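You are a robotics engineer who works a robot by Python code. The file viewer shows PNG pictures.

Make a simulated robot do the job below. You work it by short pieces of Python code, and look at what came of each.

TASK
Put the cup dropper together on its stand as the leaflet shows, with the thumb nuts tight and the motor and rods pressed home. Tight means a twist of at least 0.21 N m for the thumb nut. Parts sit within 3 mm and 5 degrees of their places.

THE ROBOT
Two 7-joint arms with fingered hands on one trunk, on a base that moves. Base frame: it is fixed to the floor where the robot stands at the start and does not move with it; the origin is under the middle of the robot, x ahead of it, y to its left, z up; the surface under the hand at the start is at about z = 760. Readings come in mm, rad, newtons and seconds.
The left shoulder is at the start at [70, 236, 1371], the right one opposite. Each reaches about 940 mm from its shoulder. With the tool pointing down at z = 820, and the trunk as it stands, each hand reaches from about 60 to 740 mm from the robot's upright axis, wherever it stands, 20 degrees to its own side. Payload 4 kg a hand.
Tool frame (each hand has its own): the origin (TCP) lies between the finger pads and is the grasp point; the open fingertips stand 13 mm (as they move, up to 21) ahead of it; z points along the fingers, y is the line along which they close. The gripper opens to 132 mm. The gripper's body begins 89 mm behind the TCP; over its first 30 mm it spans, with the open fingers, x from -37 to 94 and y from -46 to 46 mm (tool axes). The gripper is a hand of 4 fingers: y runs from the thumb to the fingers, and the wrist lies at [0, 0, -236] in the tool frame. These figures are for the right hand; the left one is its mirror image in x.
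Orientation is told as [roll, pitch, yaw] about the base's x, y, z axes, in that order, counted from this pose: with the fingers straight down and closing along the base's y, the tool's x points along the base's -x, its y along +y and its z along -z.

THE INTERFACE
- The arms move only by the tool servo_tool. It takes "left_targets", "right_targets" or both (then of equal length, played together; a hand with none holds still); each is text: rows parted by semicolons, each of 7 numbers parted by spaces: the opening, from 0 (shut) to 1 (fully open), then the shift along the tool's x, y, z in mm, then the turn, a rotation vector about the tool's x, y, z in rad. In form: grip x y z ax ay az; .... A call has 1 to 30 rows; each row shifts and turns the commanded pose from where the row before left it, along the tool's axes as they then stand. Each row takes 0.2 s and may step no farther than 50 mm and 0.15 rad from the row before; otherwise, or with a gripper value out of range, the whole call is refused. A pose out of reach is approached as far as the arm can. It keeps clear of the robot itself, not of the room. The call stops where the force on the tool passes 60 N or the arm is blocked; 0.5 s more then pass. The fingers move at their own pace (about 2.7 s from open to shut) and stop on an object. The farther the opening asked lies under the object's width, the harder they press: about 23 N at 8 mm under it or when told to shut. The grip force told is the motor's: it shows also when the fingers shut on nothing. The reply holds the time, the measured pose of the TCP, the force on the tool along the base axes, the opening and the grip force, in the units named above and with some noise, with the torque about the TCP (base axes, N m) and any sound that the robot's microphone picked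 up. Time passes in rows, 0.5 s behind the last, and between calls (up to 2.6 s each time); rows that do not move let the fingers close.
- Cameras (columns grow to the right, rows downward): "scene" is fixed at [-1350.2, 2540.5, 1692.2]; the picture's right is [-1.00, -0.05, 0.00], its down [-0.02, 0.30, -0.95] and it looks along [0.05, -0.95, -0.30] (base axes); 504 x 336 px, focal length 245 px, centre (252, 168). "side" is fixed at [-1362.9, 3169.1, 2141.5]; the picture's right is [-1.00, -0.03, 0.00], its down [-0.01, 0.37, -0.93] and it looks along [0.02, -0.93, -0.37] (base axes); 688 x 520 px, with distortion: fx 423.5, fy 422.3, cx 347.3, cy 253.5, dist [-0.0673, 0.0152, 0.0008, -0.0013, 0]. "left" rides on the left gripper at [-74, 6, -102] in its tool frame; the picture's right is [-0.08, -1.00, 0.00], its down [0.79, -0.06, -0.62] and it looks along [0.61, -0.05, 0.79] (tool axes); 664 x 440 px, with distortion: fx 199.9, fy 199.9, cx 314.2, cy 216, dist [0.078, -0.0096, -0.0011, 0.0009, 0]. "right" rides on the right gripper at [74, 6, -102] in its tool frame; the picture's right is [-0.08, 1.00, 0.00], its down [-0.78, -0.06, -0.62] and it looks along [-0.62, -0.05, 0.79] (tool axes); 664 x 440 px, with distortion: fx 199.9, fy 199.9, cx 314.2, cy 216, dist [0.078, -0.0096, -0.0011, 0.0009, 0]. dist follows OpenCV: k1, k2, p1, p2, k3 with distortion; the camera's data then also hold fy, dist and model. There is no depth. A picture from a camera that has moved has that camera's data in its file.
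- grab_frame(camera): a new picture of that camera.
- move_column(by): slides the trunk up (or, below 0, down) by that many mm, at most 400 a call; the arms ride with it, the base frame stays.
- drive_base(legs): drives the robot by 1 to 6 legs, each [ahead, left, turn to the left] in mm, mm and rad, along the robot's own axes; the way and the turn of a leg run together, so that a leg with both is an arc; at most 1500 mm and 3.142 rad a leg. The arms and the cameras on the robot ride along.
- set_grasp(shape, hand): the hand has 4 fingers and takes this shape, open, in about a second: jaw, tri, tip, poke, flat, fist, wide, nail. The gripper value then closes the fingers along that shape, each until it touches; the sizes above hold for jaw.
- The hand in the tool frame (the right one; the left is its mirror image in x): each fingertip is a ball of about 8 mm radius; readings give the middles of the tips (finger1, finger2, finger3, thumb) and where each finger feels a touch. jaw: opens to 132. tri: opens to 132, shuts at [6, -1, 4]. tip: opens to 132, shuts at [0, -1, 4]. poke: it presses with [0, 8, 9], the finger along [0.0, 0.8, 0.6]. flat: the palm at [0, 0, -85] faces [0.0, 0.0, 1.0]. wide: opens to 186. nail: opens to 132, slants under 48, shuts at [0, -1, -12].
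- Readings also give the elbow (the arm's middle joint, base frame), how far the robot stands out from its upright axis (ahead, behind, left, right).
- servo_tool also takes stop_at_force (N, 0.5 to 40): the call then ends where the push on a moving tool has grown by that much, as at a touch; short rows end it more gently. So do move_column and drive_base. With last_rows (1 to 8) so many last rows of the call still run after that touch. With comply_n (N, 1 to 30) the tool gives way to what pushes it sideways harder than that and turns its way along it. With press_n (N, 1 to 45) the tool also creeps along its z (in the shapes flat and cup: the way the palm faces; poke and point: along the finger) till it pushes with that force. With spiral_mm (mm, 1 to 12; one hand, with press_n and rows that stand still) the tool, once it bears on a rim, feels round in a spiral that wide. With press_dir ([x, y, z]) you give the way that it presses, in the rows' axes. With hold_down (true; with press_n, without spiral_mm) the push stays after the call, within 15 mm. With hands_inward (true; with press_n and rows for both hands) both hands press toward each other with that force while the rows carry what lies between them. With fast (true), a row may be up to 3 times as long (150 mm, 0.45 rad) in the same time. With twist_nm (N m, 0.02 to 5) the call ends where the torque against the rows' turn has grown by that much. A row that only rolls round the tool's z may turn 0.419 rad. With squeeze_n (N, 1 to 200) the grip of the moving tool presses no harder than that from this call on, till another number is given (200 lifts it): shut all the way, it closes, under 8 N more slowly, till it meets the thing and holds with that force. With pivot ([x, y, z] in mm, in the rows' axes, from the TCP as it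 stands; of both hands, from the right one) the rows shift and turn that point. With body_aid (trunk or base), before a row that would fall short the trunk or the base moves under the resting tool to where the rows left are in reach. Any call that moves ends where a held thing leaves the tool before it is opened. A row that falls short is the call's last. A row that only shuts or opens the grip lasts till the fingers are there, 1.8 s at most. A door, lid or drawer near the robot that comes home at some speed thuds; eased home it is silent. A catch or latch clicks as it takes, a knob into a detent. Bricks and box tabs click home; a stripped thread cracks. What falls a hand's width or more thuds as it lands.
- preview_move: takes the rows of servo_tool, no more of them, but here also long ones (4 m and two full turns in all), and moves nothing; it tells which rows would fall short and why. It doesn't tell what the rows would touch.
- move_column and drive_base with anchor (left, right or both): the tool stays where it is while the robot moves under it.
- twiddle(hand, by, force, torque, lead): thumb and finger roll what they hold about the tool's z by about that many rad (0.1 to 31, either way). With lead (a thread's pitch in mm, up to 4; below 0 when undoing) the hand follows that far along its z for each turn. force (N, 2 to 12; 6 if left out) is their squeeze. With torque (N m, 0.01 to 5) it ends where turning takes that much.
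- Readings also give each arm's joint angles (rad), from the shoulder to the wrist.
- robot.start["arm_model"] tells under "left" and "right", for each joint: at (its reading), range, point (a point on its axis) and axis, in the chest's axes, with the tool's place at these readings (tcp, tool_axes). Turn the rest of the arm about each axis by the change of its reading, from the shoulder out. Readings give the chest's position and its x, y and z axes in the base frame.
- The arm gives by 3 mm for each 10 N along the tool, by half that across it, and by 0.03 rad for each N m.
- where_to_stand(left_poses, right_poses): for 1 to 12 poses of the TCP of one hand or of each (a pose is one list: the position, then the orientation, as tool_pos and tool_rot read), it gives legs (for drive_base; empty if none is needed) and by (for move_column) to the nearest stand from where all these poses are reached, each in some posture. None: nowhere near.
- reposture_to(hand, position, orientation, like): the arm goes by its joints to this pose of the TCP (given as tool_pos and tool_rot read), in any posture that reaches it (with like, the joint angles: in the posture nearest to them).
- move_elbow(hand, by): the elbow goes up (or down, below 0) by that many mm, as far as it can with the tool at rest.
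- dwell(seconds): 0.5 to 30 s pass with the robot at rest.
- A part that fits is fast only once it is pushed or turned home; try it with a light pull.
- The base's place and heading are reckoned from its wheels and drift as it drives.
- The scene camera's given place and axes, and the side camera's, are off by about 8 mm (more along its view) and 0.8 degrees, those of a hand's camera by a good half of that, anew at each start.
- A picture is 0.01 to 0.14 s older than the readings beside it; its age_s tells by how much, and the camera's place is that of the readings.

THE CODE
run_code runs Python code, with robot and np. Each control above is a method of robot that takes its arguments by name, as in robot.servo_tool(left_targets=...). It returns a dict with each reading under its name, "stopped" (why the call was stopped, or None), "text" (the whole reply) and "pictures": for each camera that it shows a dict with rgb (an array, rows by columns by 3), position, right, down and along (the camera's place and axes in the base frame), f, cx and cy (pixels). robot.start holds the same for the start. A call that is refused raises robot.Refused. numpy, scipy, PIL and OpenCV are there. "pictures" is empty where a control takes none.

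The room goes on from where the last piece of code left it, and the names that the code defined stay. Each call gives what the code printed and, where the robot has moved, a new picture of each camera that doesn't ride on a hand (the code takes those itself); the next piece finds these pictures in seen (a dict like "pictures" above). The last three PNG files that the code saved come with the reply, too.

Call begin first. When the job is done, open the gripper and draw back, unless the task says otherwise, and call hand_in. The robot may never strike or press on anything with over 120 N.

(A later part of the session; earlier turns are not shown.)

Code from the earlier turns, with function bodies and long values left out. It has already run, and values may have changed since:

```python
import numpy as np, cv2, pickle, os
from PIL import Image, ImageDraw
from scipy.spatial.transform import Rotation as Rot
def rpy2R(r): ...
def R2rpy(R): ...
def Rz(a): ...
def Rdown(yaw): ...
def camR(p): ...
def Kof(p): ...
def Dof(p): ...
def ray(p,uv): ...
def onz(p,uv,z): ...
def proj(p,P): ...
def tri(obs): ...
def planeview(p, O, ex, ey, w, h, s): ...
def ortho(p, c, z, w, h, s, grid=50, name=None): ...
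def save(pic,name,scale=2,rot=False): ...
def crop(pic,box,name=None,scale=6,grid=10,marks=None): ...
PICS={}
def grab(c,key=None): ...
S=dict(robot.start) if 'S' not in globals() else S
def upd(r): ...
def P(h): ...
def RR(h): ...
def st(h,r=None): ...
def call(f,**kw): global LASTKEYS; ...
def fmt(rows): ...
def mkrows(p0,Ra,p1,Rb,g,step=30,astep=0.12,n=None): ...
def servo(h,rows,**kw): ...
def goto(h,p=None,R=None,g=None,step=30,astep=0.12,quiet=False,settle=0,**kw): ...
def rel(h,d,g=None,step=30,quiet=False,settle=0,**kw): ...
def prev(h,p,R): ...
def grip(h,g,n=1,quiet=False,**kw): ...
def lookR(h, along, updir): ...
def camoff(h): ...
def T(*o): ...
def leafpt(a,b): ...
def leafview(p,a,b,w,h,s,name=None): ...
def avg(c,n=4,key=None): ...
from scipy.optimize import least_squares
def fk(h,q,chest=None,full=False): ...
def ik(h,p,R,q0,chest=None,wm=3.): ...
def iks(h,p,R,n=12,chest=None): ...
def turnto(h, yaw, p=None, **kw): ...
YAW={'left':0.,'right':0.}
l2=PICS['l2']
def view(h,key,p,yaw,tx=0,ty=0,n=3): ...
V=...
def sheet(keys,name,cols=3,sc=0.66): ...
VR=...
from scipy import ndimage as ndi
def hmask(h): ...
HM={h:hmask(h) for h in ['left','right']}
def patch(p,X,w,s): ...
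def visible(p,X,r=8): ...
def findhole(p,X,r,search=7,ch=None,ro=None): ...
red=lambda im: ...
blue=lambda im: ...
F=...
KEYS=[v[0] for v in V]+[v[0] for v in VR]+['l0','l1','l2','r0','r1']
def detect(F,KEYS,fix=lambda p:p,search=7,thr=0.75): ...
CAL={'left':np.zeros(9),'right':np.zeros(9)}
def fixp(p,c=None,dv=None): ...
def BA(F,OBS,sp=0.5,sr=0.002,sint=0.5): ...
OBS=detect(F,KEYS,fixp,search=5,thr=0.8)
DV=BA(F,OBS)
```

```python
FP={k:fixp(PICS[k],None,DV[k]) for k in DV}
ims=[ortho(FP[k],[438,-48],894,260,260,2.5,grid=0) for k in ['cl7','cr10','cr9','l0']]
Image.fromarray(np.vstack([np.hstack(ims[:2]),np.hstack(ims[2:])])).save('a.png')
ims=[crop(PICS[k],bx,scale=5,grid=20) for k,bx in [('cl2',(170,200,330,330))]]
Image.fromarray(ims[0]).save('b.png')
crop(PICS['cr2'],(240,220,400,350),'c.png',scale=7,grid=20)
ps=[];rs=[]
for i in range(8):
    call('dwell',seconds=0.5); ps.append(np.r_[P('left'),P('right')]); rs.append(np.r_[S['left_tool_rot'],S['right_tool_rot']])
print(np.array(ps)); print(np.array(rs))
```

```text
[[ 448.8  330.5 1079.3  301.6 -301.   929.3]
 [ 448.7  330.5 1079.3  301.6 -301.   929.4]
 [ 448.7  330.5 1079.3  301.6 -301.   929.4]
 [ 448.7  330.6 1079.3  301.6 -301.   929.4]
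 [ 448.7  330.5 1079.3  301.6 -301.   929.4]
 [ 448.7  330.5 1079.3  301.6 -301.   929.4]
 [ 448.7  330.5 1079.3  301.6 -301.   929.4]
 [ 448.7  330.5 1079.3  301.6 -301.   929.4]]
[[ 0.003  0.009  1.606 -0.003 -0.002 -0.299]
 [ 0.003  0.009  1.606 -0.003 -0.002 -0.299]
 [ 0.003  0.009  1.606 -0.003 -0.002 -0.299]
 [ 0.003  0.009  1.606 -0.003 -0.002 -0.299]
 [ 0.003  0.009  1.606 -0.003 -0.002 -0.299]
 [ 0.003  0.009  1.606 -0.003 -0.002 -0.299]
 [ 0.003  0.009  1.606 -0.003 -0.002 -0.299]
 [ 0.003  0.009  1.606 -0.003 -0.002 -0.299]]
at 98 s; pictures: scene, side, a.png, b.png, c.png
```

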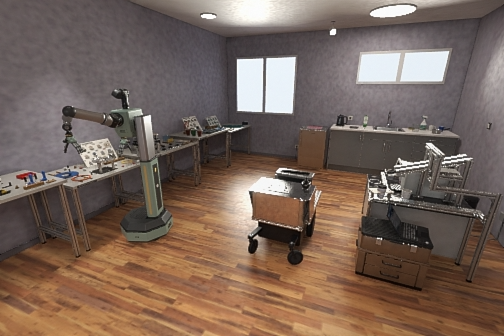

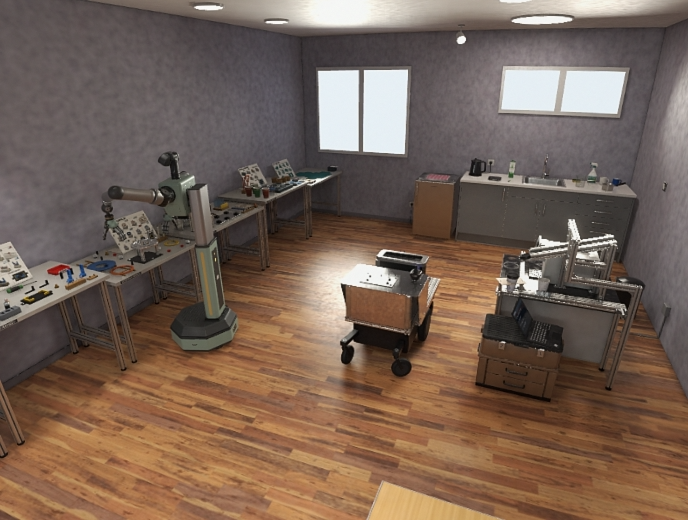

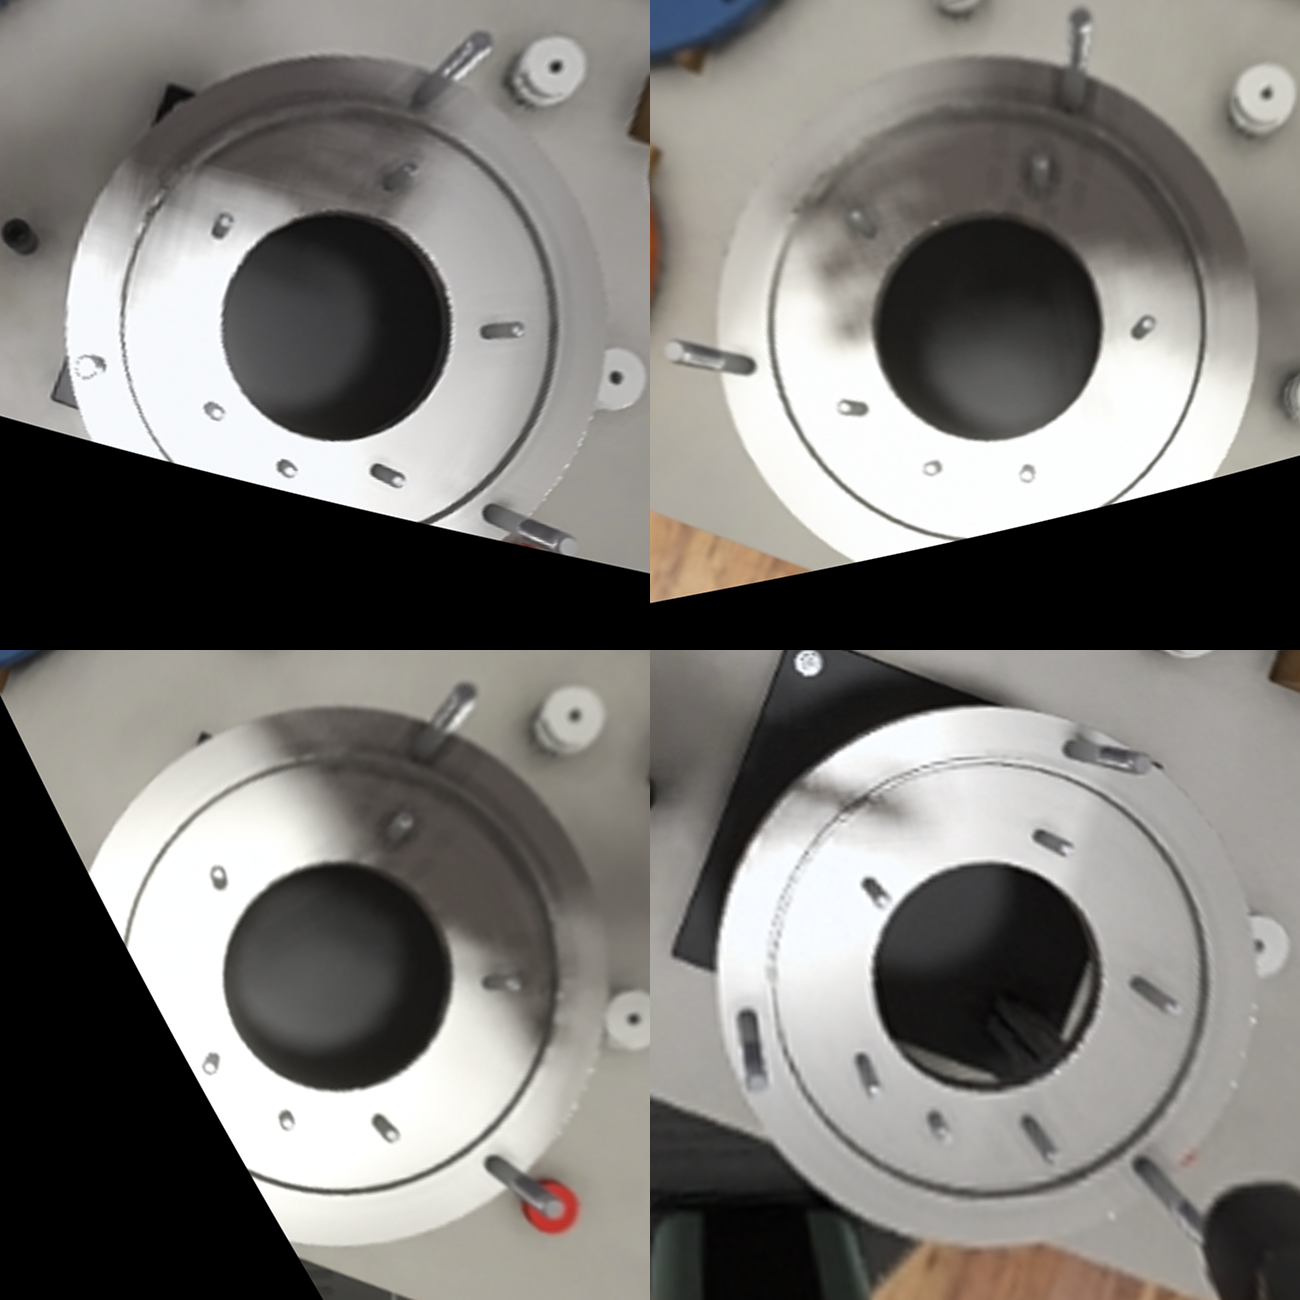

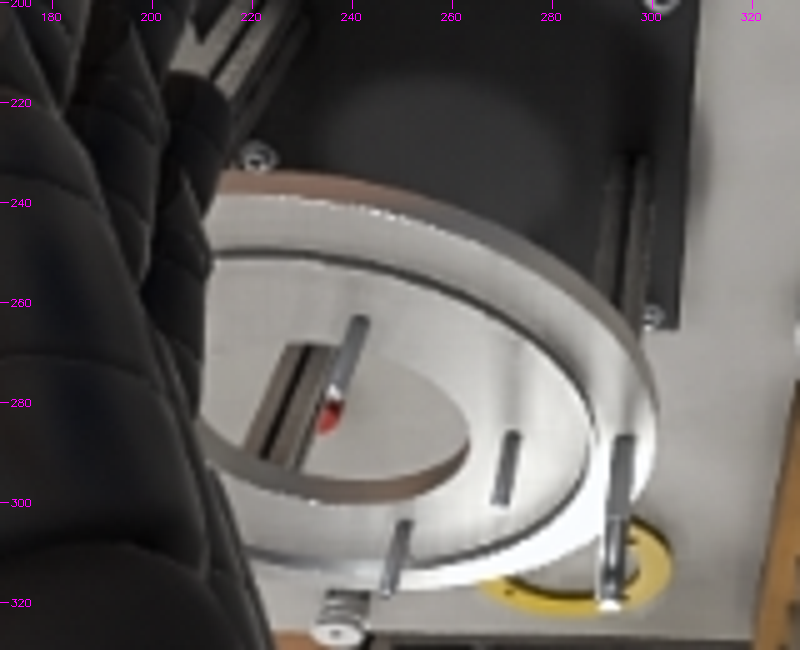

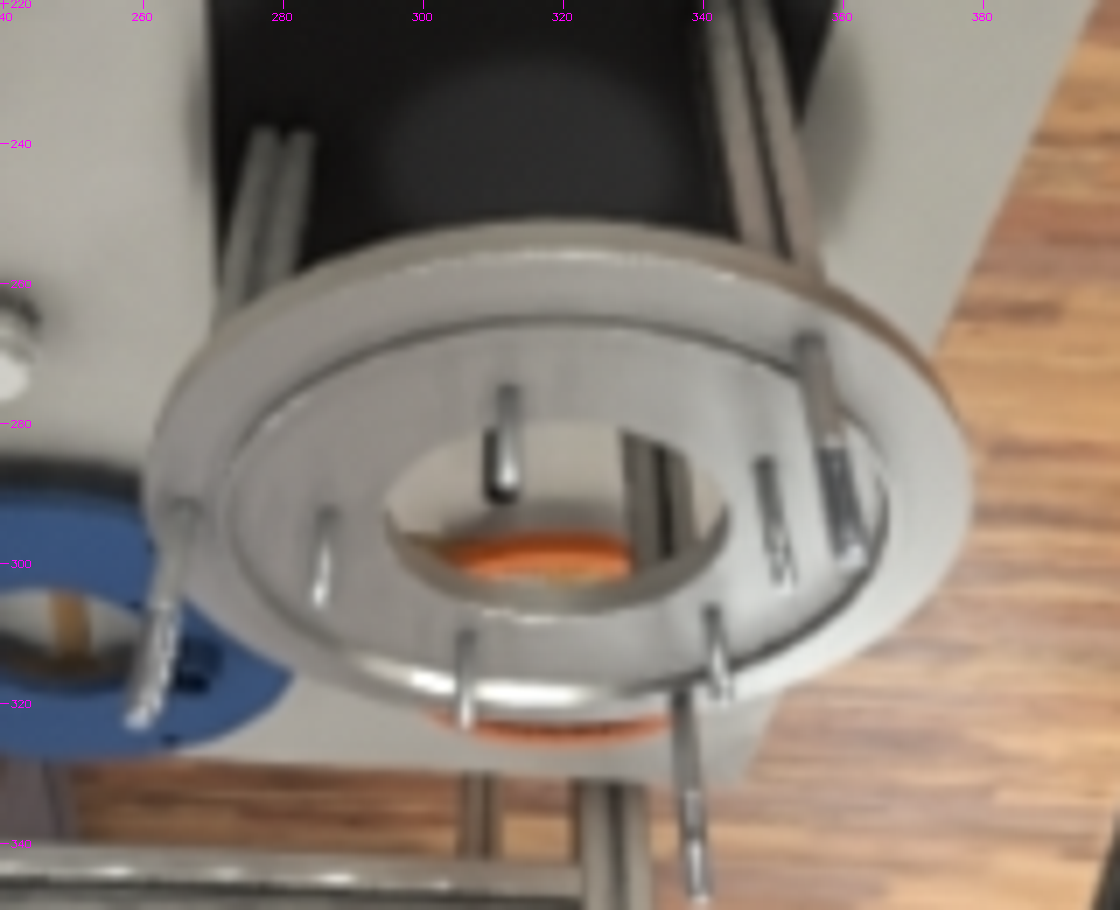

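```python
def sample(p,X,ch=None):
    im=p['rgb'].astype(np.float32); g=im.mean(2) if ch is None else ch(im)
    sh=X.shape[:-1]; uv=proj(p,X.reshape(-1,3))
    ok=(uv[:,0]>1)&(uv[:,0]<662)&(uv[:,1]>1)&(uv[:,1]<438)
    if p.get('mask',True) is not None:
        M=HM[p['hand']] if p.get('mask',True) is True else p['mask']
        ok&=~M[np.clip(uv[:,1].round().astype(int),0,439),np.clip(uv[:,0].round().astype(int),0,663)]
    v=ndi.map_coordinates(g,[uv[:,1],uv[:,0]],order=3,mode='nearest')
    return v.reshape(sh),ok.reshape(sh)
def circedges(p,c,r,sign,ch=None,w=4,side=None,ming=6,n=90):
    a=np.linspace(0,2*np.pi,n,endpoint=False); d=np.c_[np.cos(a),np.sin(a),0*a]; t=np.arange(-w,w+.01,.2)
    X=np.array(c)+d[:,None,:]*(r+t)[None,:,None]
    v,ok=sample(p,X,ch); g=np.gradient(ndi.gaussian_filter1d(v,1.5,axis=1),.2,axis=1); g=np.abs(g) if sign==0 else g*sign
    out=[]
    for i in range(n):
        if not ok[i].all(): continue
        if side is not None:
            vd=(np.array(c)+d[i]*r-p['position']); s_=vd@d[i]
            if side*s_<0: continue   # side=+1: only where the ray runs outward (far side of a disc), -1: near side
        j=g[i].argmax()
        if 0<j<len(t)-1 and g[i,j]>ming:
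            dj=.5*(g[i,j-1]-g[i,j+1])/(g[i,j-1]-2*g[i,j]+g[i,j+1])
            out.append(np.array(c)+d[i]*(r+t[j]+.2*dj))
    return proj(p,np.array(out)) if out else np.zeros((0,2))
def circfit(ps,c,r,sign,ch=None,w=4,side=None,fixz=False,fixr=False,ming=6,it=2,verb=True):
    x=np.r_[c,r].astype(float)
    for _ in range(it):
        E=[(p,circedges(p,x[:3],x[3],sign,ch,w,side,ming)) for p in ps]; E=[(p,ray(p,e)) for p,e in E if len(e)>3]
        x0=x.copy()
        def res(x):
            o=[]
            for p,d in E:
                Q=p['position']+d*((x[2]-p['position'][2])/d[:,2])[:,None]
                o.append(np.hypot(Q[:,0]-x[0],Q[:,1]-x[1])-x[3])
            return np.r_[np.concatenate(o),(x[2]-x0[2])*(1e3 if fixz else 0.01),(x[3]-x0[3])*(1e3 if fixr else 0.01)]
        s=least_squares(res,x,loss='cauchy',f_scale=0.3); x=s.x; w=min(w,2.5)
    if verb: print('circle',x,'n',len(s.fun),'med res %.2f'%np.median(np.abs(s.fun)))
    return x
sv=[FP[k] for k in ['cl7','cr10','cr9','l0','r1','cl4','cl6','cl5','cl1']]
H=circfit(sv,[438,-53,894],45,1,side=-1*-1*-1)
H2=circfit(sv,[438,-53,894],45,1,side=1)
O=circfit(sv,[438,-53,898],108,0,side=1,ming=4)
orange=lambda im: im[...,0]-im[...,2]
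rv=[FP[k] for k in ['l0','l1','cl2','cl3','cl4','cl5','cl6','cl7','cl8','cl9','cl10']]
RG=circfit(rv,[497,235,790],82,-1,orange,side=1,w=8)
RGb=circfit(rv,[497,235,780],82,-1,orange,side=-1,w=8)
CV=circfit([FP[k] for k in ['l1','l2','cl0','cl1','cl2','cl3','cl5','cl6','cl7','cl8','cl9','cl10']],[716,164,783],107,-1,blue,side=1)
CVb=circfit([FP[k] for k in ['l1','l2','cl0','cl1','cl2','cl3','cl5','cl6','cl7','cl8','cl9','cl10']],[716,164,778],107,-1,blue,side=-1)
ims=[ortho(FP[k],RG[:2],RG[2],200,200,3.2,grid=0) for k in ['l0','cl2','cl8','cl10']]
Image.fromarray(np.vstack([np.hstack(ims[:2]),np.hstack(ims[2:])])).save('a.png')
```

```text
circle [437.266 -53.013 893.884  46.015] n 230 med res 0.16
circle [437.289 -53.099 893.621  45.949] n 492 med res 0.19
circle [437.445 -53.068 893.713 108.193] n 433 med res 0.23
circle [501.357 233.618 781.049  84.155] n 598 med res 0.18
circle [500.834 233.645 776.618  84.38 ] n 281 med res 0.18
circle [716.571 164.332 781.036 107.172] n 520 med res 0.40
circle [715.703 163.736 780.772 106.958] n 255 med res 0.53
at 98 s; pictures: a.png
```

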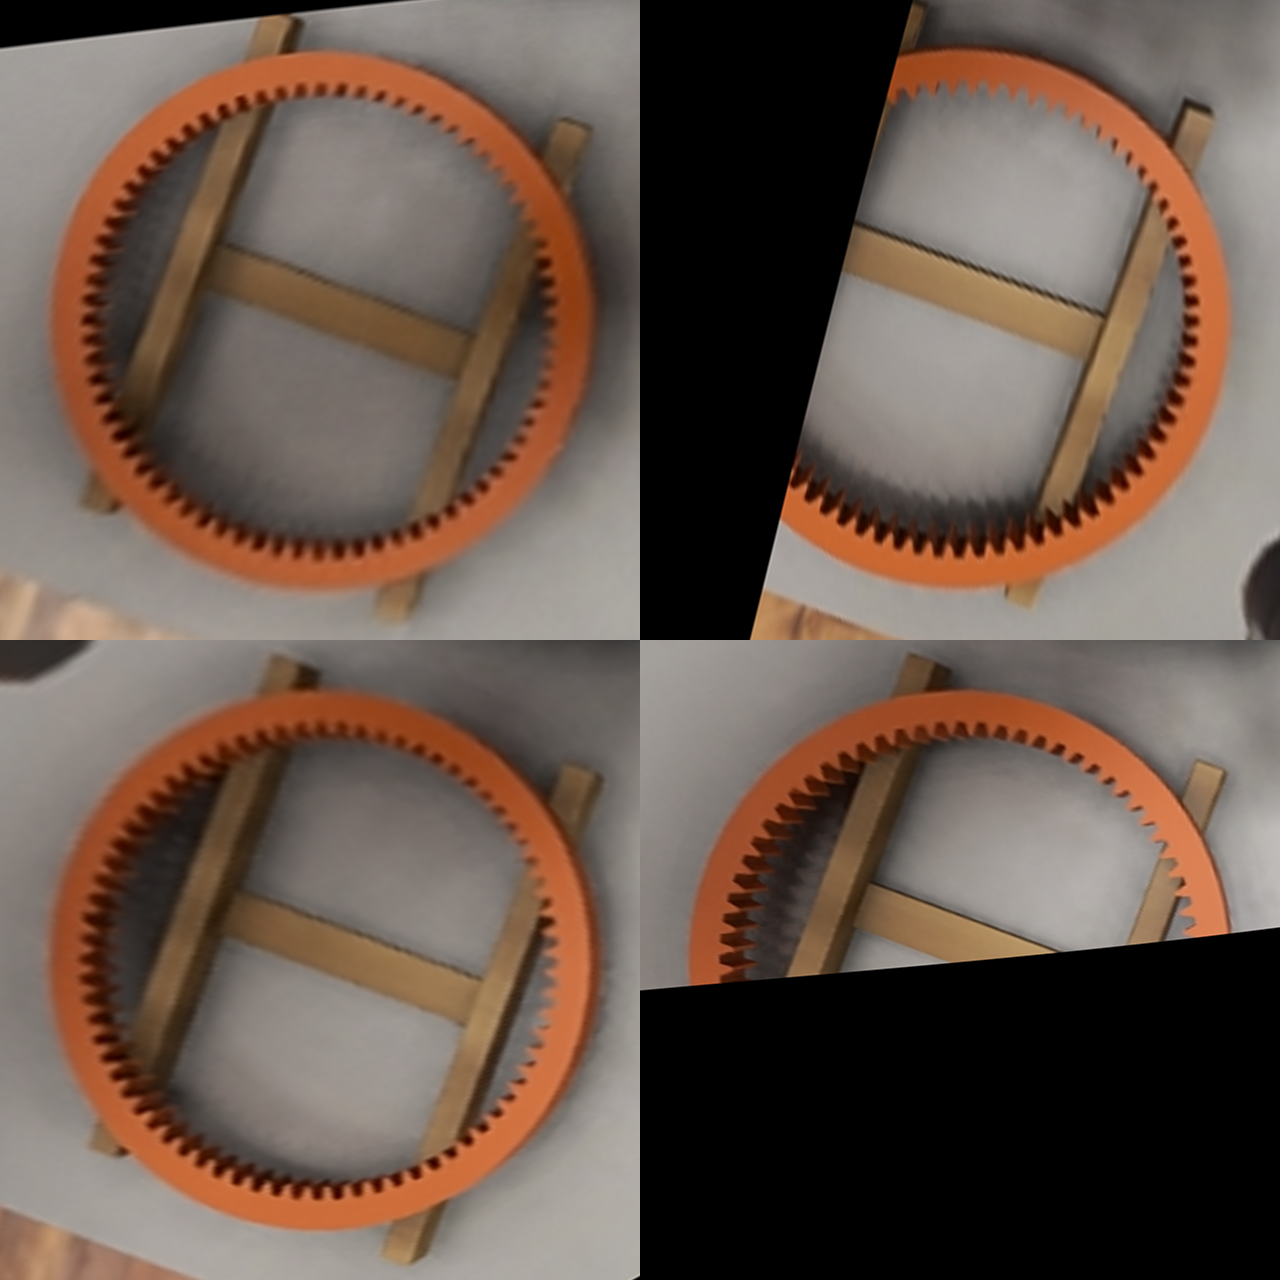

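```python
goto('right',[330,-330,1050],Rdown(0),quiet=True); YAW['right']=0
def va(h,key,p,yaw,tx=0,ty=0,n=3):
    view(h,key,p,yaw,tx,ty,n); FP[key]=fixp(PICS[key]); return FP[key]
goto('left',[500,160,1020],Rdown(1.3),quiet=True); YAW['left']=1.3
p=va('left','s0',[480,110,900],1.3); save(p,'a.png',rot=True)
goto('left',[480,110,990],quiet=True)
p=va('left','s1',[450,-10,985],1.3); save(p,'b.png',rot=True)
p=va('left','s2',[420,-53,985],2.8); 
p=va('left','s3',[437,-53,1000],4.0); 
p=va('left','s4',[470,-53,985],0.2); 
ims=[ortho(FP[k],[437.3,-53],893.7,220,220,3,grid=0) for k in ['s1','s2','s3','s4']]
Image.fromarray(np.vstack([np.hstack(ims[:2]),np.hstack(ims[2:])])).save('c.png')
```

```text
at 120 s; pictures: scene, side, a.png, b.png, c.png
```

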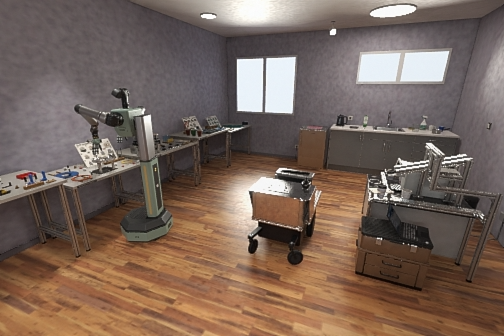

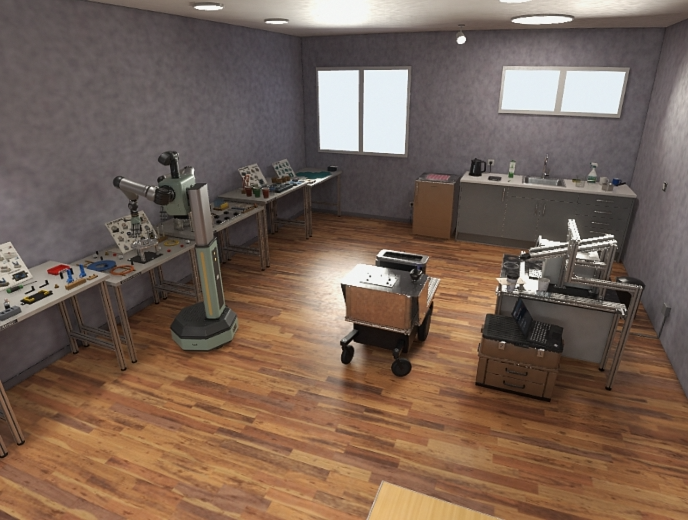

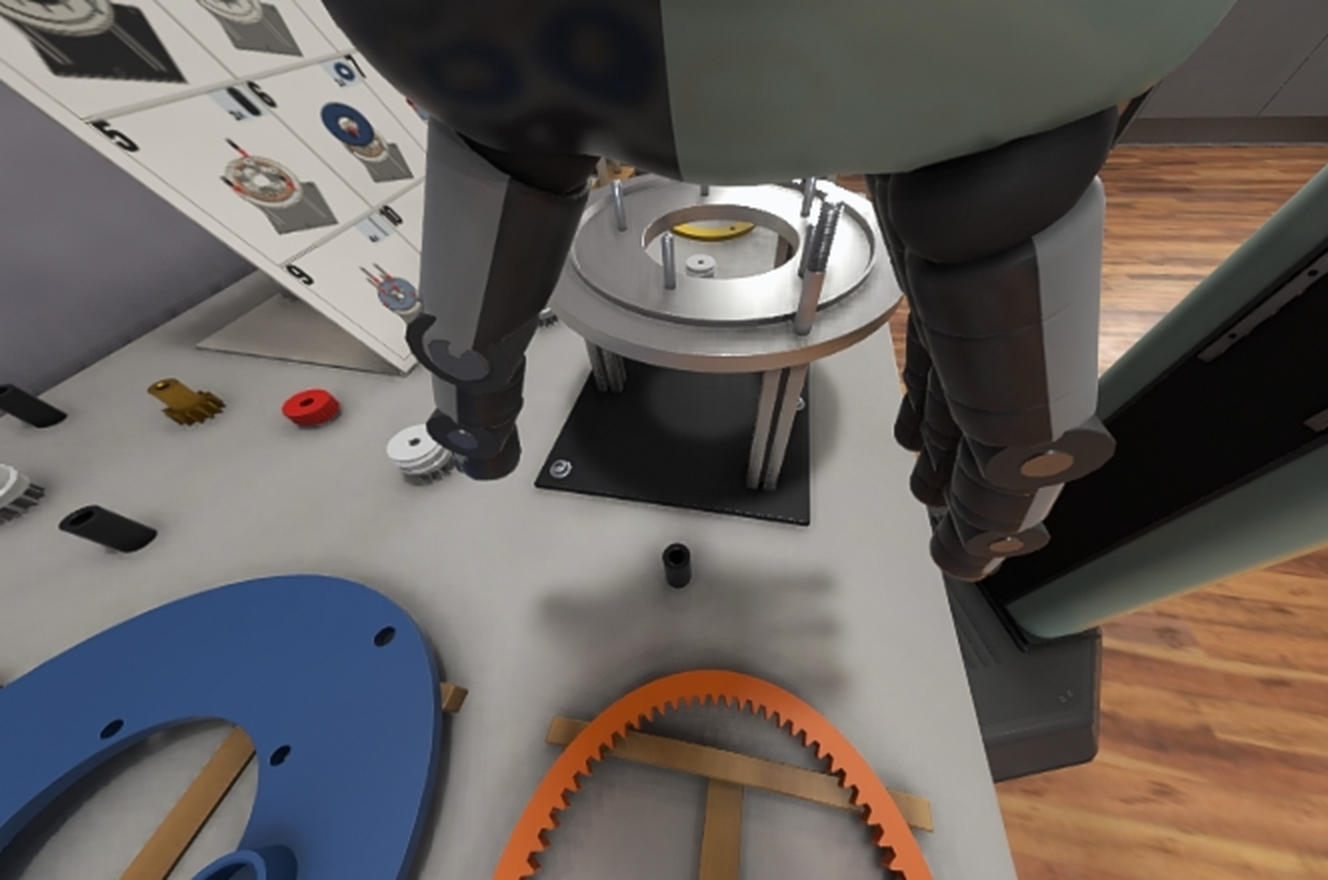

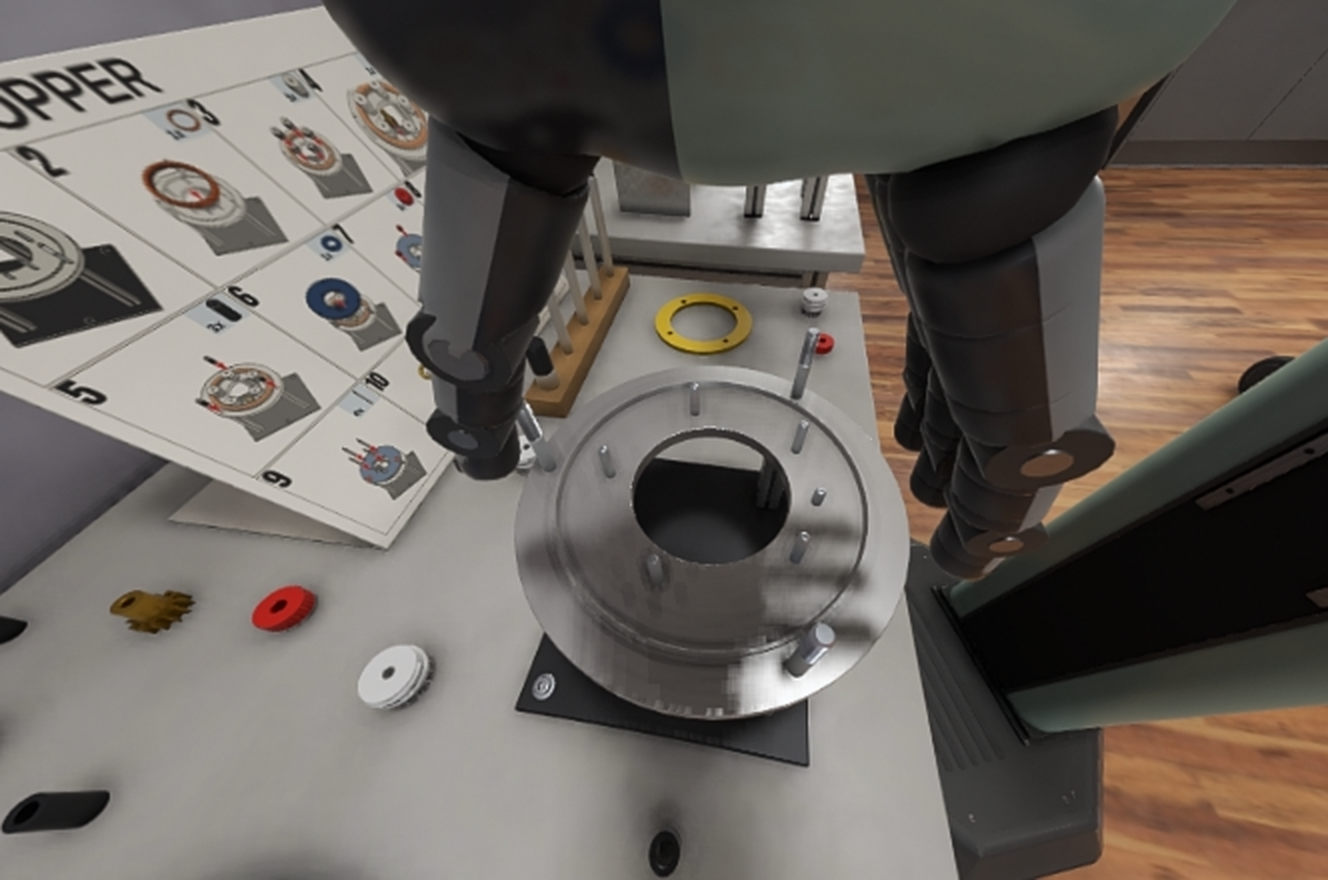

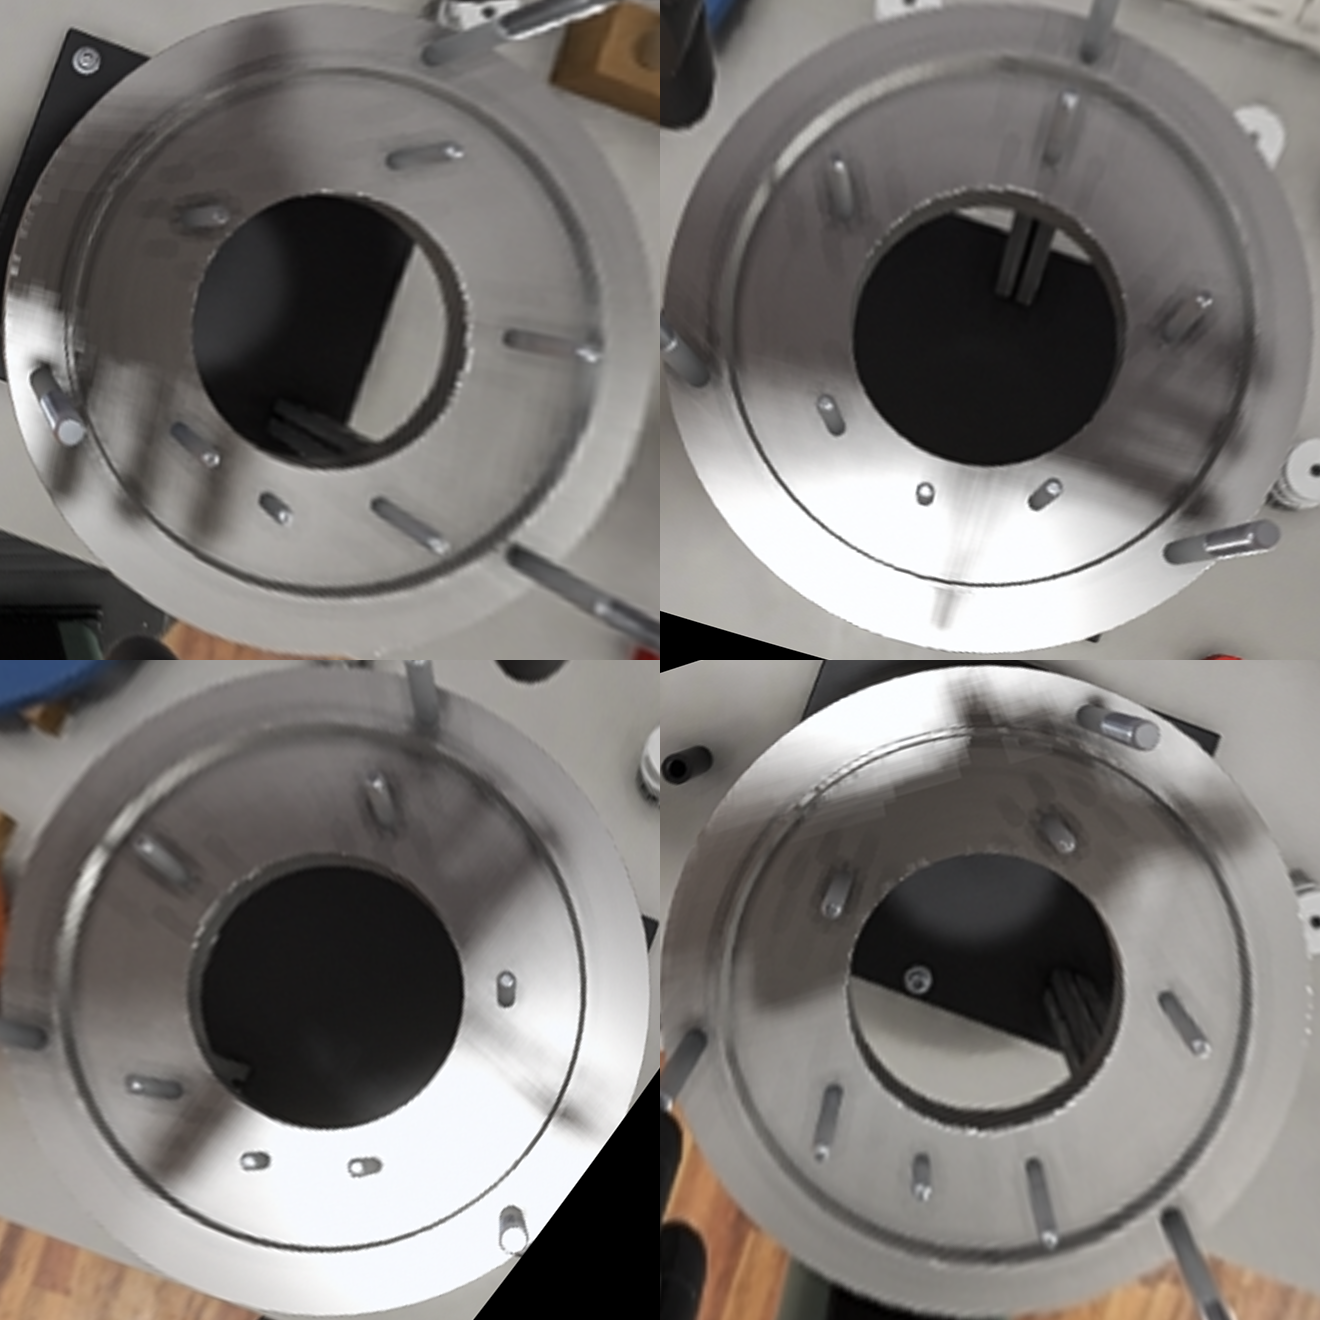

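```python
def o2uv(k,u,v,c=(437.3,-53),z=893.7,s=3,w=220):
    X=[c[0]-((v%660+.5)/s-w/2),c[1]-((u%660+.5)/s-w/2),z]; return (FP[k],proj(FP[k],X)[0])
tops={'P0':[('s1',455,151),('s2',1069,99),('s3',376,780),('s4',1067,843)],
'P1':[('s1',220,214),('s2',838,162),('s3',143,847),('s4',831,908)],
'P2':[('s1',211,458),('s2',825,403),('s3',134,1084),('s4',822,1153)],
'Ps':[('s1',285,517),('s2',926,490),('s3',249,1161),('s4',923,1193)],
'P3':[('s1',440,545),('s2',1053,487),('s3',357,1167),('s4',1049,1239)],
'P4':[('s1',590,352),('s2',1204,298),('s3',507,981),('s4',1202,1048)],
'S2':[('s2',1265,535),('s3',514,1238)]}
C0=np.array([437.3,-53.05])
for n,o in tops.items():
    X,e=tri([o2uv(*t) for t in o]); d=X[:2]-C0; print(n,X,'r %.2f ang %.2f'%(np.hypot(*d),np.degrees(np.arctan2(d[1],d[0]))),e)
for n,t in [('S1',('s1',69,431)),('S0',('s4',1146,737))]:
    p,uv=o2uv(*t); d=ray(p,uv)[0]
    for z in [944,948,952]:
        X=onz(p,uv,z); dd=X[:2]-C0; print(n,z,X,'r %.2f ang %.2f'%(np.hypot(*dd),np.degrees(np.arctan2(dd[1],dd[0]))))
for k in ['s1','s2','s3','s4']: circfit([FP[k]],H2[:3],H2[3],1,side=-1,fixz=True,fixr=True)
crop(PICS['s0'],(220,260,360,360),'a.png',scale=9,grid=20)
```

```text
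P0 [493.25  -73.396 918.592] r 59.54 ang -19.98 [array([-0.1, -0.6]), array([-0.1,  0.1]), array([-0.3,  0.3]), array([0.3, 0.6])]
P1 [474.386  -5.084 918.691] r 60.63 ang 52.29 [array([-0.7, -0.5]), array([ 0.7, -0.4]), array([-1. ,  0.4]), array([1.1, 0.7])]
P2 [403.887  -2.291 919.443] r 60.77 ang 123.36 [array([-0.4, -0.4]), array([-0.2, -0.3]), array([-0.4,  0.6]), array([0.6, 0.2])]
Ps [380.896 -31.267 906.64 ] r 60.46 ang 158.88 [array([0. , 0.1]), array([ 0.4, -0.8]), array([-0.5,  0.4]), array([0.3, 0.1])]
P3 [379.38  -68.05  920.275] r 59.83 ang -165.48 [array([-0.1, -0.3]), array([ 0.1, -0.4]), array([-0.4,  0.6]), array([0.5, 0.4])]
P4 [ 434.342 -112.139  919.504] r 59.16 ang -92.87 [array([-0.5, -0.2]), array([-0. , -0.3]), array([-1. ,  0.6]), array([0.2, 0.1])]
S2 [ 362.371 -113.449  948.254] r 96.24 ang -141.13 [array([-0.3, -0.2]), array([-0.2,  0.5])]
S1 944 [420.06   42.841 944.   ] r 97.43 ang 100.19
S1 948 [421.38   43.557 948.   ] r 97.91 ang 99.36
S1 952 [422.699  44.274 952.   ] r 98.41 ang 98.53
S0 944 [527.69  -86.613 944.   ] r 96.42 ang -20.37
S0 948 [528.185 -85.138 948.   ] r 96.38 ang -19.45
S0 952 [528.679 -83.662 952.   ] r 96.37 ang -18.52
circle [437.003 -52.92  893.621  45.949] n 37 med res 0.08
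circle [437.732 -52.208 893.621  45.949] n 32 med res 0.07
circle [436.657 -51.706 893.621  45.949] n 29 med res 0.05
circle [436.97  -51.444 893.621  45.949] n 34 med res 0.08
at 120 s; pictures: a.png
```

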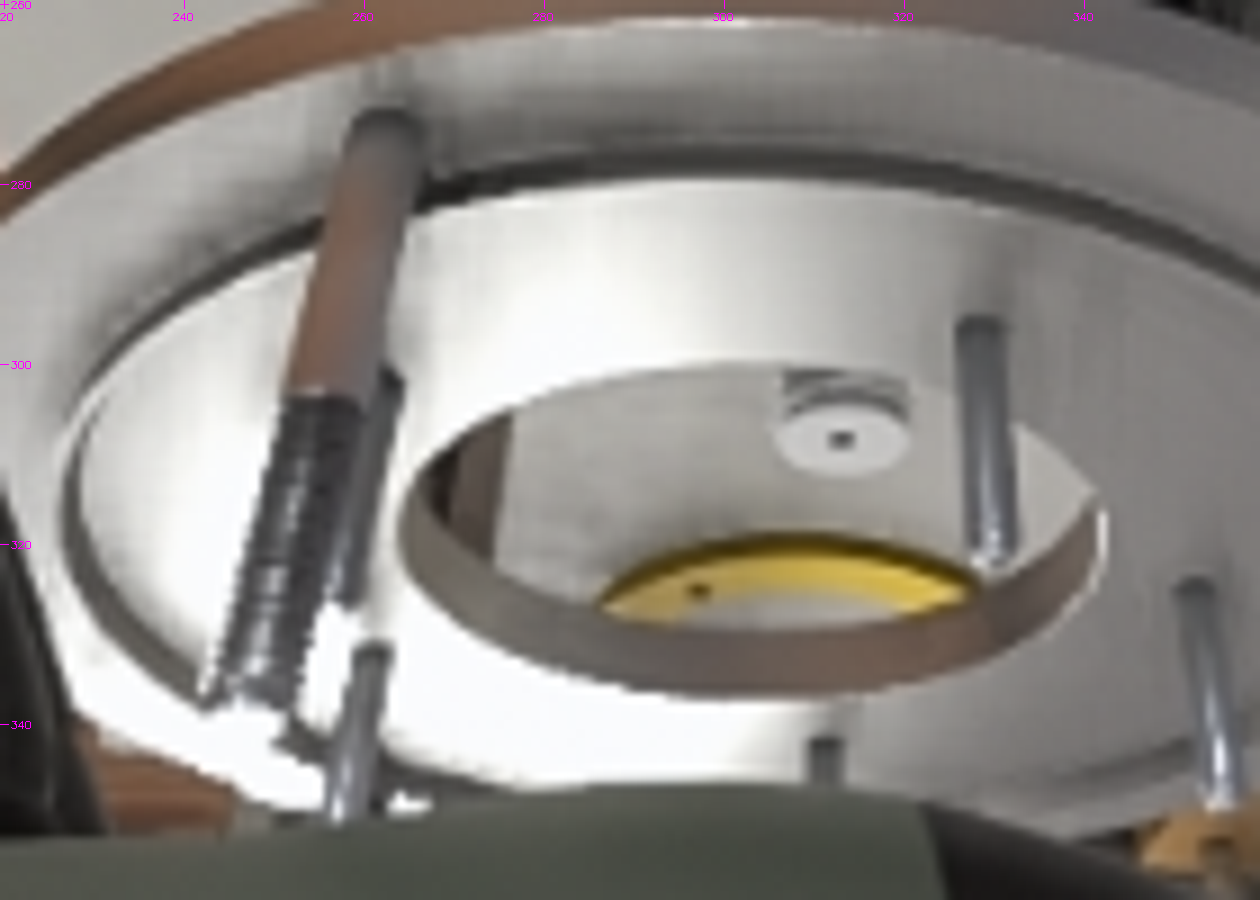

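```python
ANG0=np.radians(-20.6)
goto('left',[540,60,1010],Rdown(1.3),quiet=True); YAW['left']=1.3
r=call('set_grasp',shape='tip',hand='left'); print(S['left_fingertips'])
grip('left',0.3,1); print(S['left_fingertips'])
p=avg('left',1); save(p,'a.png',rot=True)
grip('left',0.02,1); print(S['left_fingertips'])
goto('left',[585,60,900],quiet=True)
goto('left',[585,60,800])
p=avg('left',2,'t0'); save(p,'b.png',rot=True)
r=rel('left',[0,0,-36],step=2,stop_at_force=2); print(r['text'])
r=call('dwell',seconds=0.6); st('left')
rel('left',[0,0,30])
```

```text
[[-23.3, 99.8, -10.9], [-0.3, 74.6, 4.6], [22.8, 101.1, -11.1], [-0.2, -75.5, 4.6]]
l t=126 pos [ 538.4   60.2 1011.4] rpy [-0.004 -0.002  1.3  ] F [0.4 0.6 0.8] M [-0.03 -0.02  0.01] w 39.2 ff 0.1 | stop: None {"left joints allow a turn about the tool's z of": [2.793, -3.491], 'left_mean force': [0.04, 0.17, -0.16], 'right_mean force': [0.18, 0.01, -0.1]}
[[-23.0, 100.1, -9.3], [0.0, 27.1, 4.9], [23.8, 100.7, -9.1], [0.1, -30.1, 3.9]]
l t=128 pos [ 538.4   60.2 1011.4] rpy [-0.004 -0.002  1.3  ] F [-0.3 -0.4  0.7] M [ 0.03 -0.05  0.01] w 3.8 ff 0.1 | stop: None {"left joints allow a turn about the tool's z of": [2.793, -3.491], 'left_mean force': [0.09, 0.05, 0.06], 'right_mean force': [0.17, 0.2, -0.07]}
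[[-22.5, 97.7, -7.7], [0.1, 6.1, 3.2], [22.8, 98.3, -7.8], [0.2, -12.0, 2.4]]
l t=131 pos [587.1  58.6 799.9] rpy [-0.002 -0.002  1.3  ] F [0.6 0.1 0.7] M [0.01 0.   0.03] w 3.8 ff 0.0 | stop: None {"left joints allow a turn about the tool's z of": [2.443, -6.283]}
l t=135 pos [586.5  61.9 774.3] rpy [-0.004 -0.002  1.3  ] F [0.5 0.9 1.7] M [ 0.01 -0.07  0.02] w 2.8 ff 0.0 | stop: stopped in row 16 (left hand): the force on the tool changed by as much as was asked; the commanded pose now lies on the row's line, as far along as the tool got {"left joints allow a turn about the tool's z of": [2.443, -6.283], 'left_touch': [None, None, None, [0.9, -13.3, 14.8]], 'stopped in row 16 (left hand)': "the force on the tool changed by as much as was asked; the commanded pose now lies on the row's line, as far along as the tool got"}
t: 134.7
left_tool_pos: [586.5, 61.9, 774.3]
left_tool_rot: [-0.004, -0.002, 1.3]
left_wrist_force: [0.5, 0.9, 1.7]
left_moment: [0.01, -0.07, 0.02]
left_gripper_width: 2.8
left_finger_force: 0.0
left_shape: tip
left_fingertips: [[-23.3, 101.8, -12.2], [-0.3, 9.1, 4.4], [23.0, 101.8, -11.6], [-0.4, -11.7, 4.4]]
left_touch: [-, -, -, [0.9, -13.3, 14.8]]
left_joint angles: [1.269, -0.026, -2.218, 0.789, -0.888, 0.183, -0.853]
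left_elbow: [394.3, 204.4, 1253.5]
right_tool_pos: [331.1, -332.0, 1050.6]
right_tool_rot: [0.006, -0.007, -0.002]
right_wrist_force: [0.1, 0.2, 0.2]
right_moment: [0.01, 0.03, 0.03]
right_gripper_width: 131.9
right_finger_force: 0.1
right_shape: jaw
right_fingertips: [[22.8, 74.2, 4.2], [0.5, 74.7, 5.1], [-23.5, 74.3, 5.4], [-0.6, -74.9, 3.4]]
right_joint angles: [1.888, 1.346, -1.97, 2.468, -1.452, -0.033, 1.11]
right_elbow: [172.8, -570.0, 1400.0]
left joints allow a turn about the tool's z of: [2.443, -6.283]
trunk travel left (down, up): [-857.0, 83.0]
robot x, y, heading: [-3.5, 2.5, 0.003]
stands out: [645.0, 288.0, 302.0, 641.0]
chest position: [4.8, -2.2, 1376.8]
chest axes: [[1.0, 0.0, -0.0033], [0.0, 1.0, 0.0015], [0.0033, -0.0015, 1.0]]
stopped in row 16 (left hand): the force on the tool changed by as much as was asked; the commanded pose now lies on the row's line, as far along as the tool got
l t=135 pos [586.2  61.8 774.4] rpy [-0.004 -0.002  1.3  ] F [1.  0.4 2.1] M [ 0.   -0.01  0.02] w 2.3 ff 0.0 | stop: None {'left_mean force': [0.18, 0.43, 1.82], 'right_mean force': [-0.01, -0.44, 0.18], 'left_touch': [None, None, None, [1.2, -12.7, 15.7]]}
l t=136 pos [585.2  62.6 804.3] rpy [-0.004 -0.002  1.3  ] F [ 0.7 -0.2  0.9] M [ 0.   -0.02 -0.04] w 3.5 ff 0.0 | stop: None {"left joints allow a turn about the tool's z of": [2.443, -6.283]}
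at 136 s; pictures: scene, side, a.png, b.png
```

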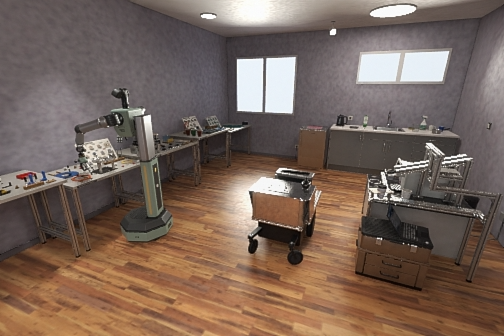

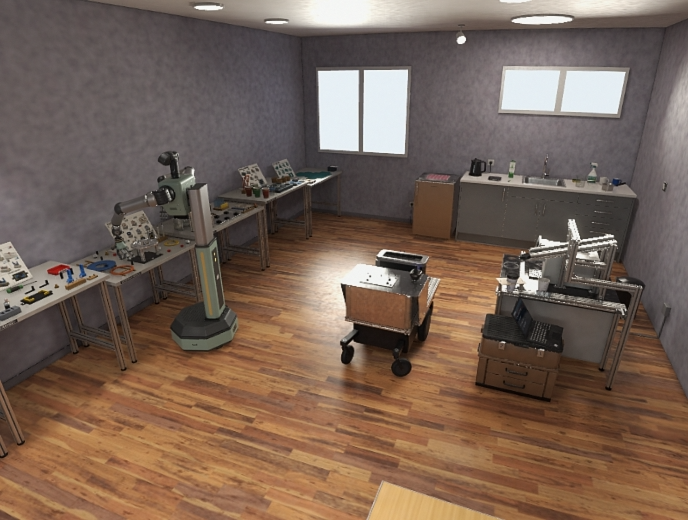

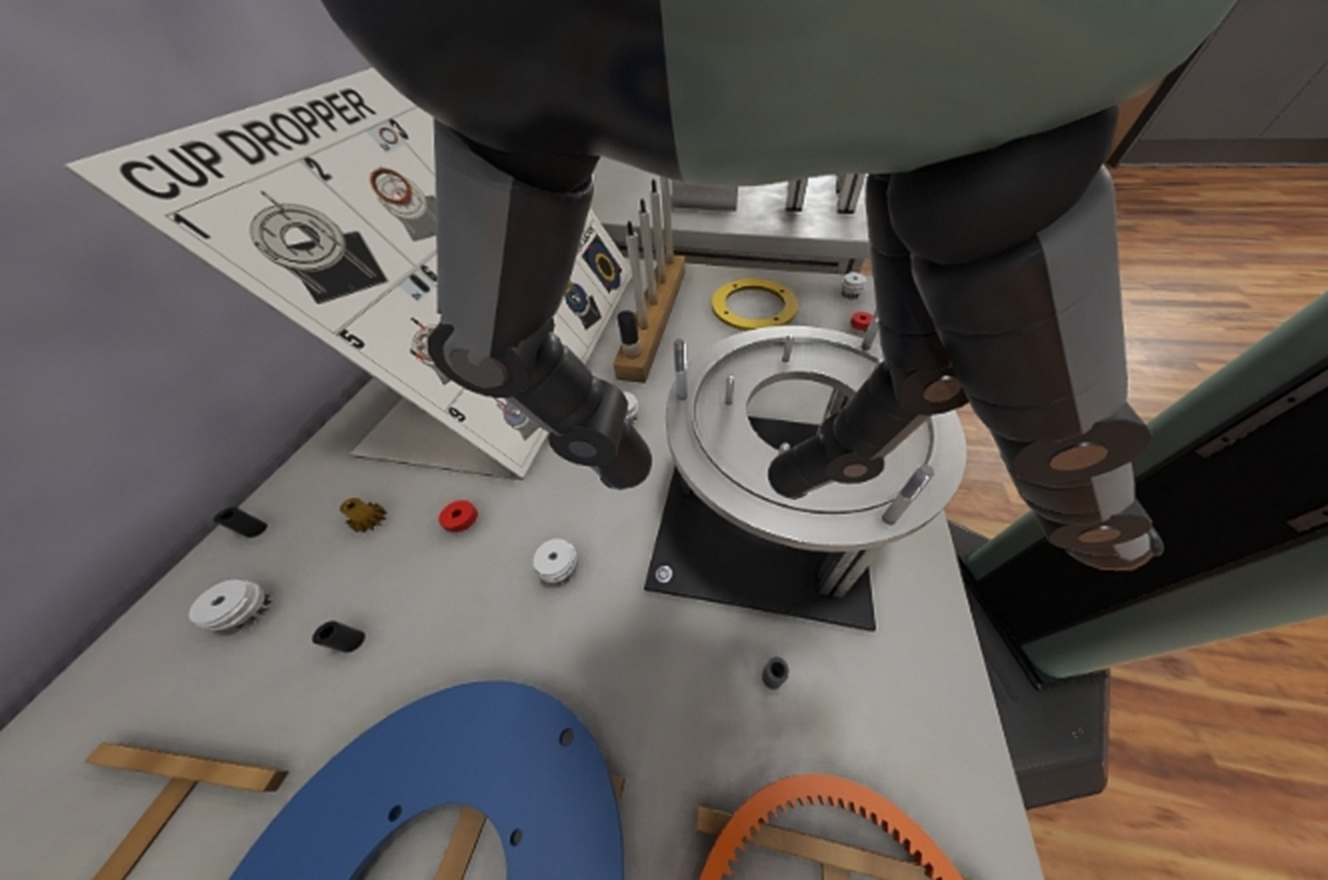

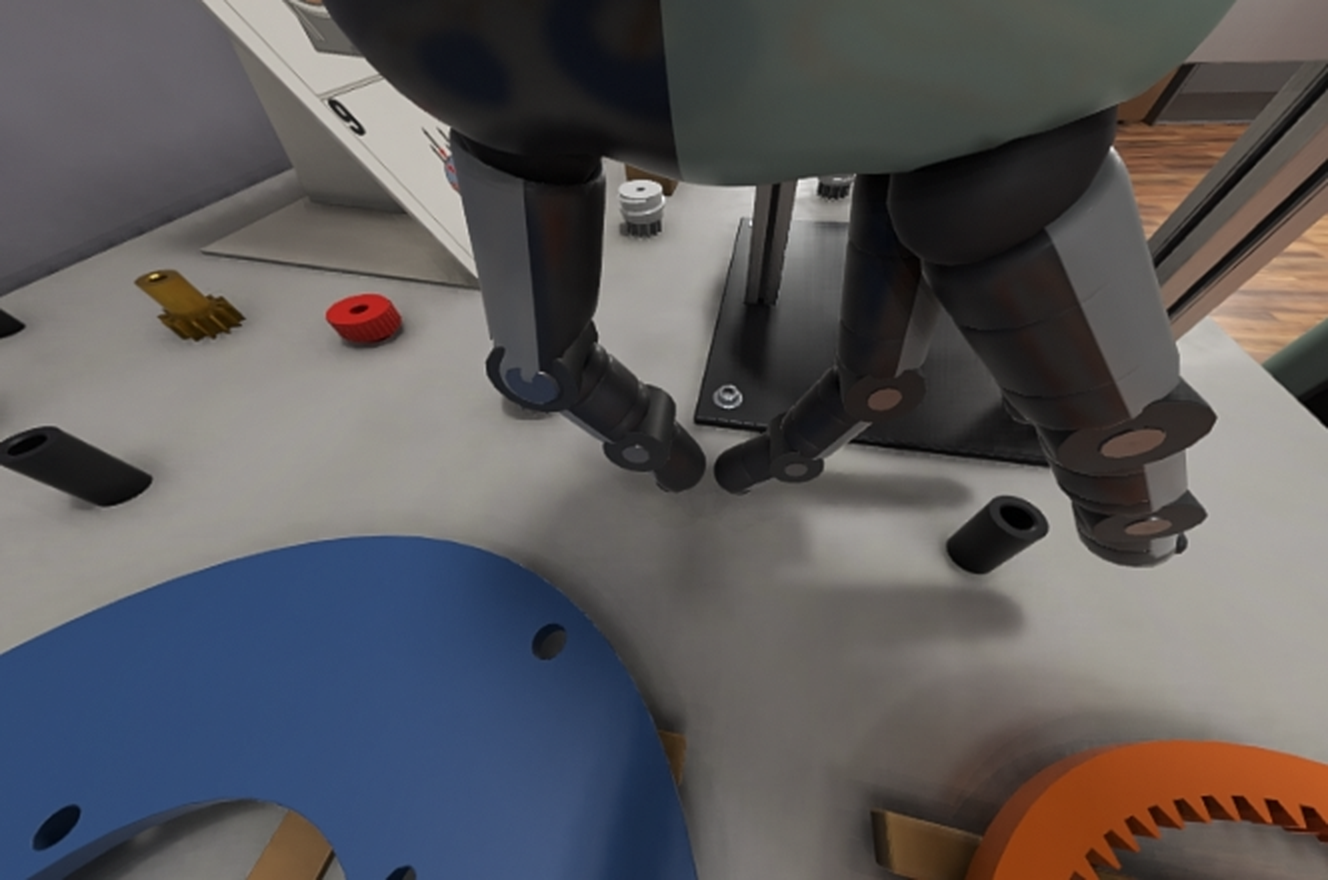

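```python
p=avg('left',2,'t1'); save(p,'a.png',rot=True)
goto('left',[585,62,900],quiet=True)
print(fixp(PICS['t0'])['position'],fixp(PICS['t1'])['position'])
for k in ['t0','t1']: FP[k]=fixp(PICS[k])
# spacer top / bottom
def ru(k,u,v): return (FP[k],((1327.5-u)/2-.25,(879.5-v)/2-.25))
print(tri([ru('t0',1017,516),ru('s0',676,555),ru('s1',663,854)]))
ims=[ortho(FP[k],[487,103],790,60,60,8,grid=10) for k in ['t0','t1']]
Image.fromarray(np.hstack(ims)).save('b.png')
```

```text
[604.58  137.674 908.018] [603.763 139.799 910.715]
(array([492.78 ,  93.631, 789.528]), [array([-0.8, -0.6]), array([ 0.3, -0. ]), array([-0.1,  0.6])])
at 137 s; pictures: scene, side, a.png, b.png
```

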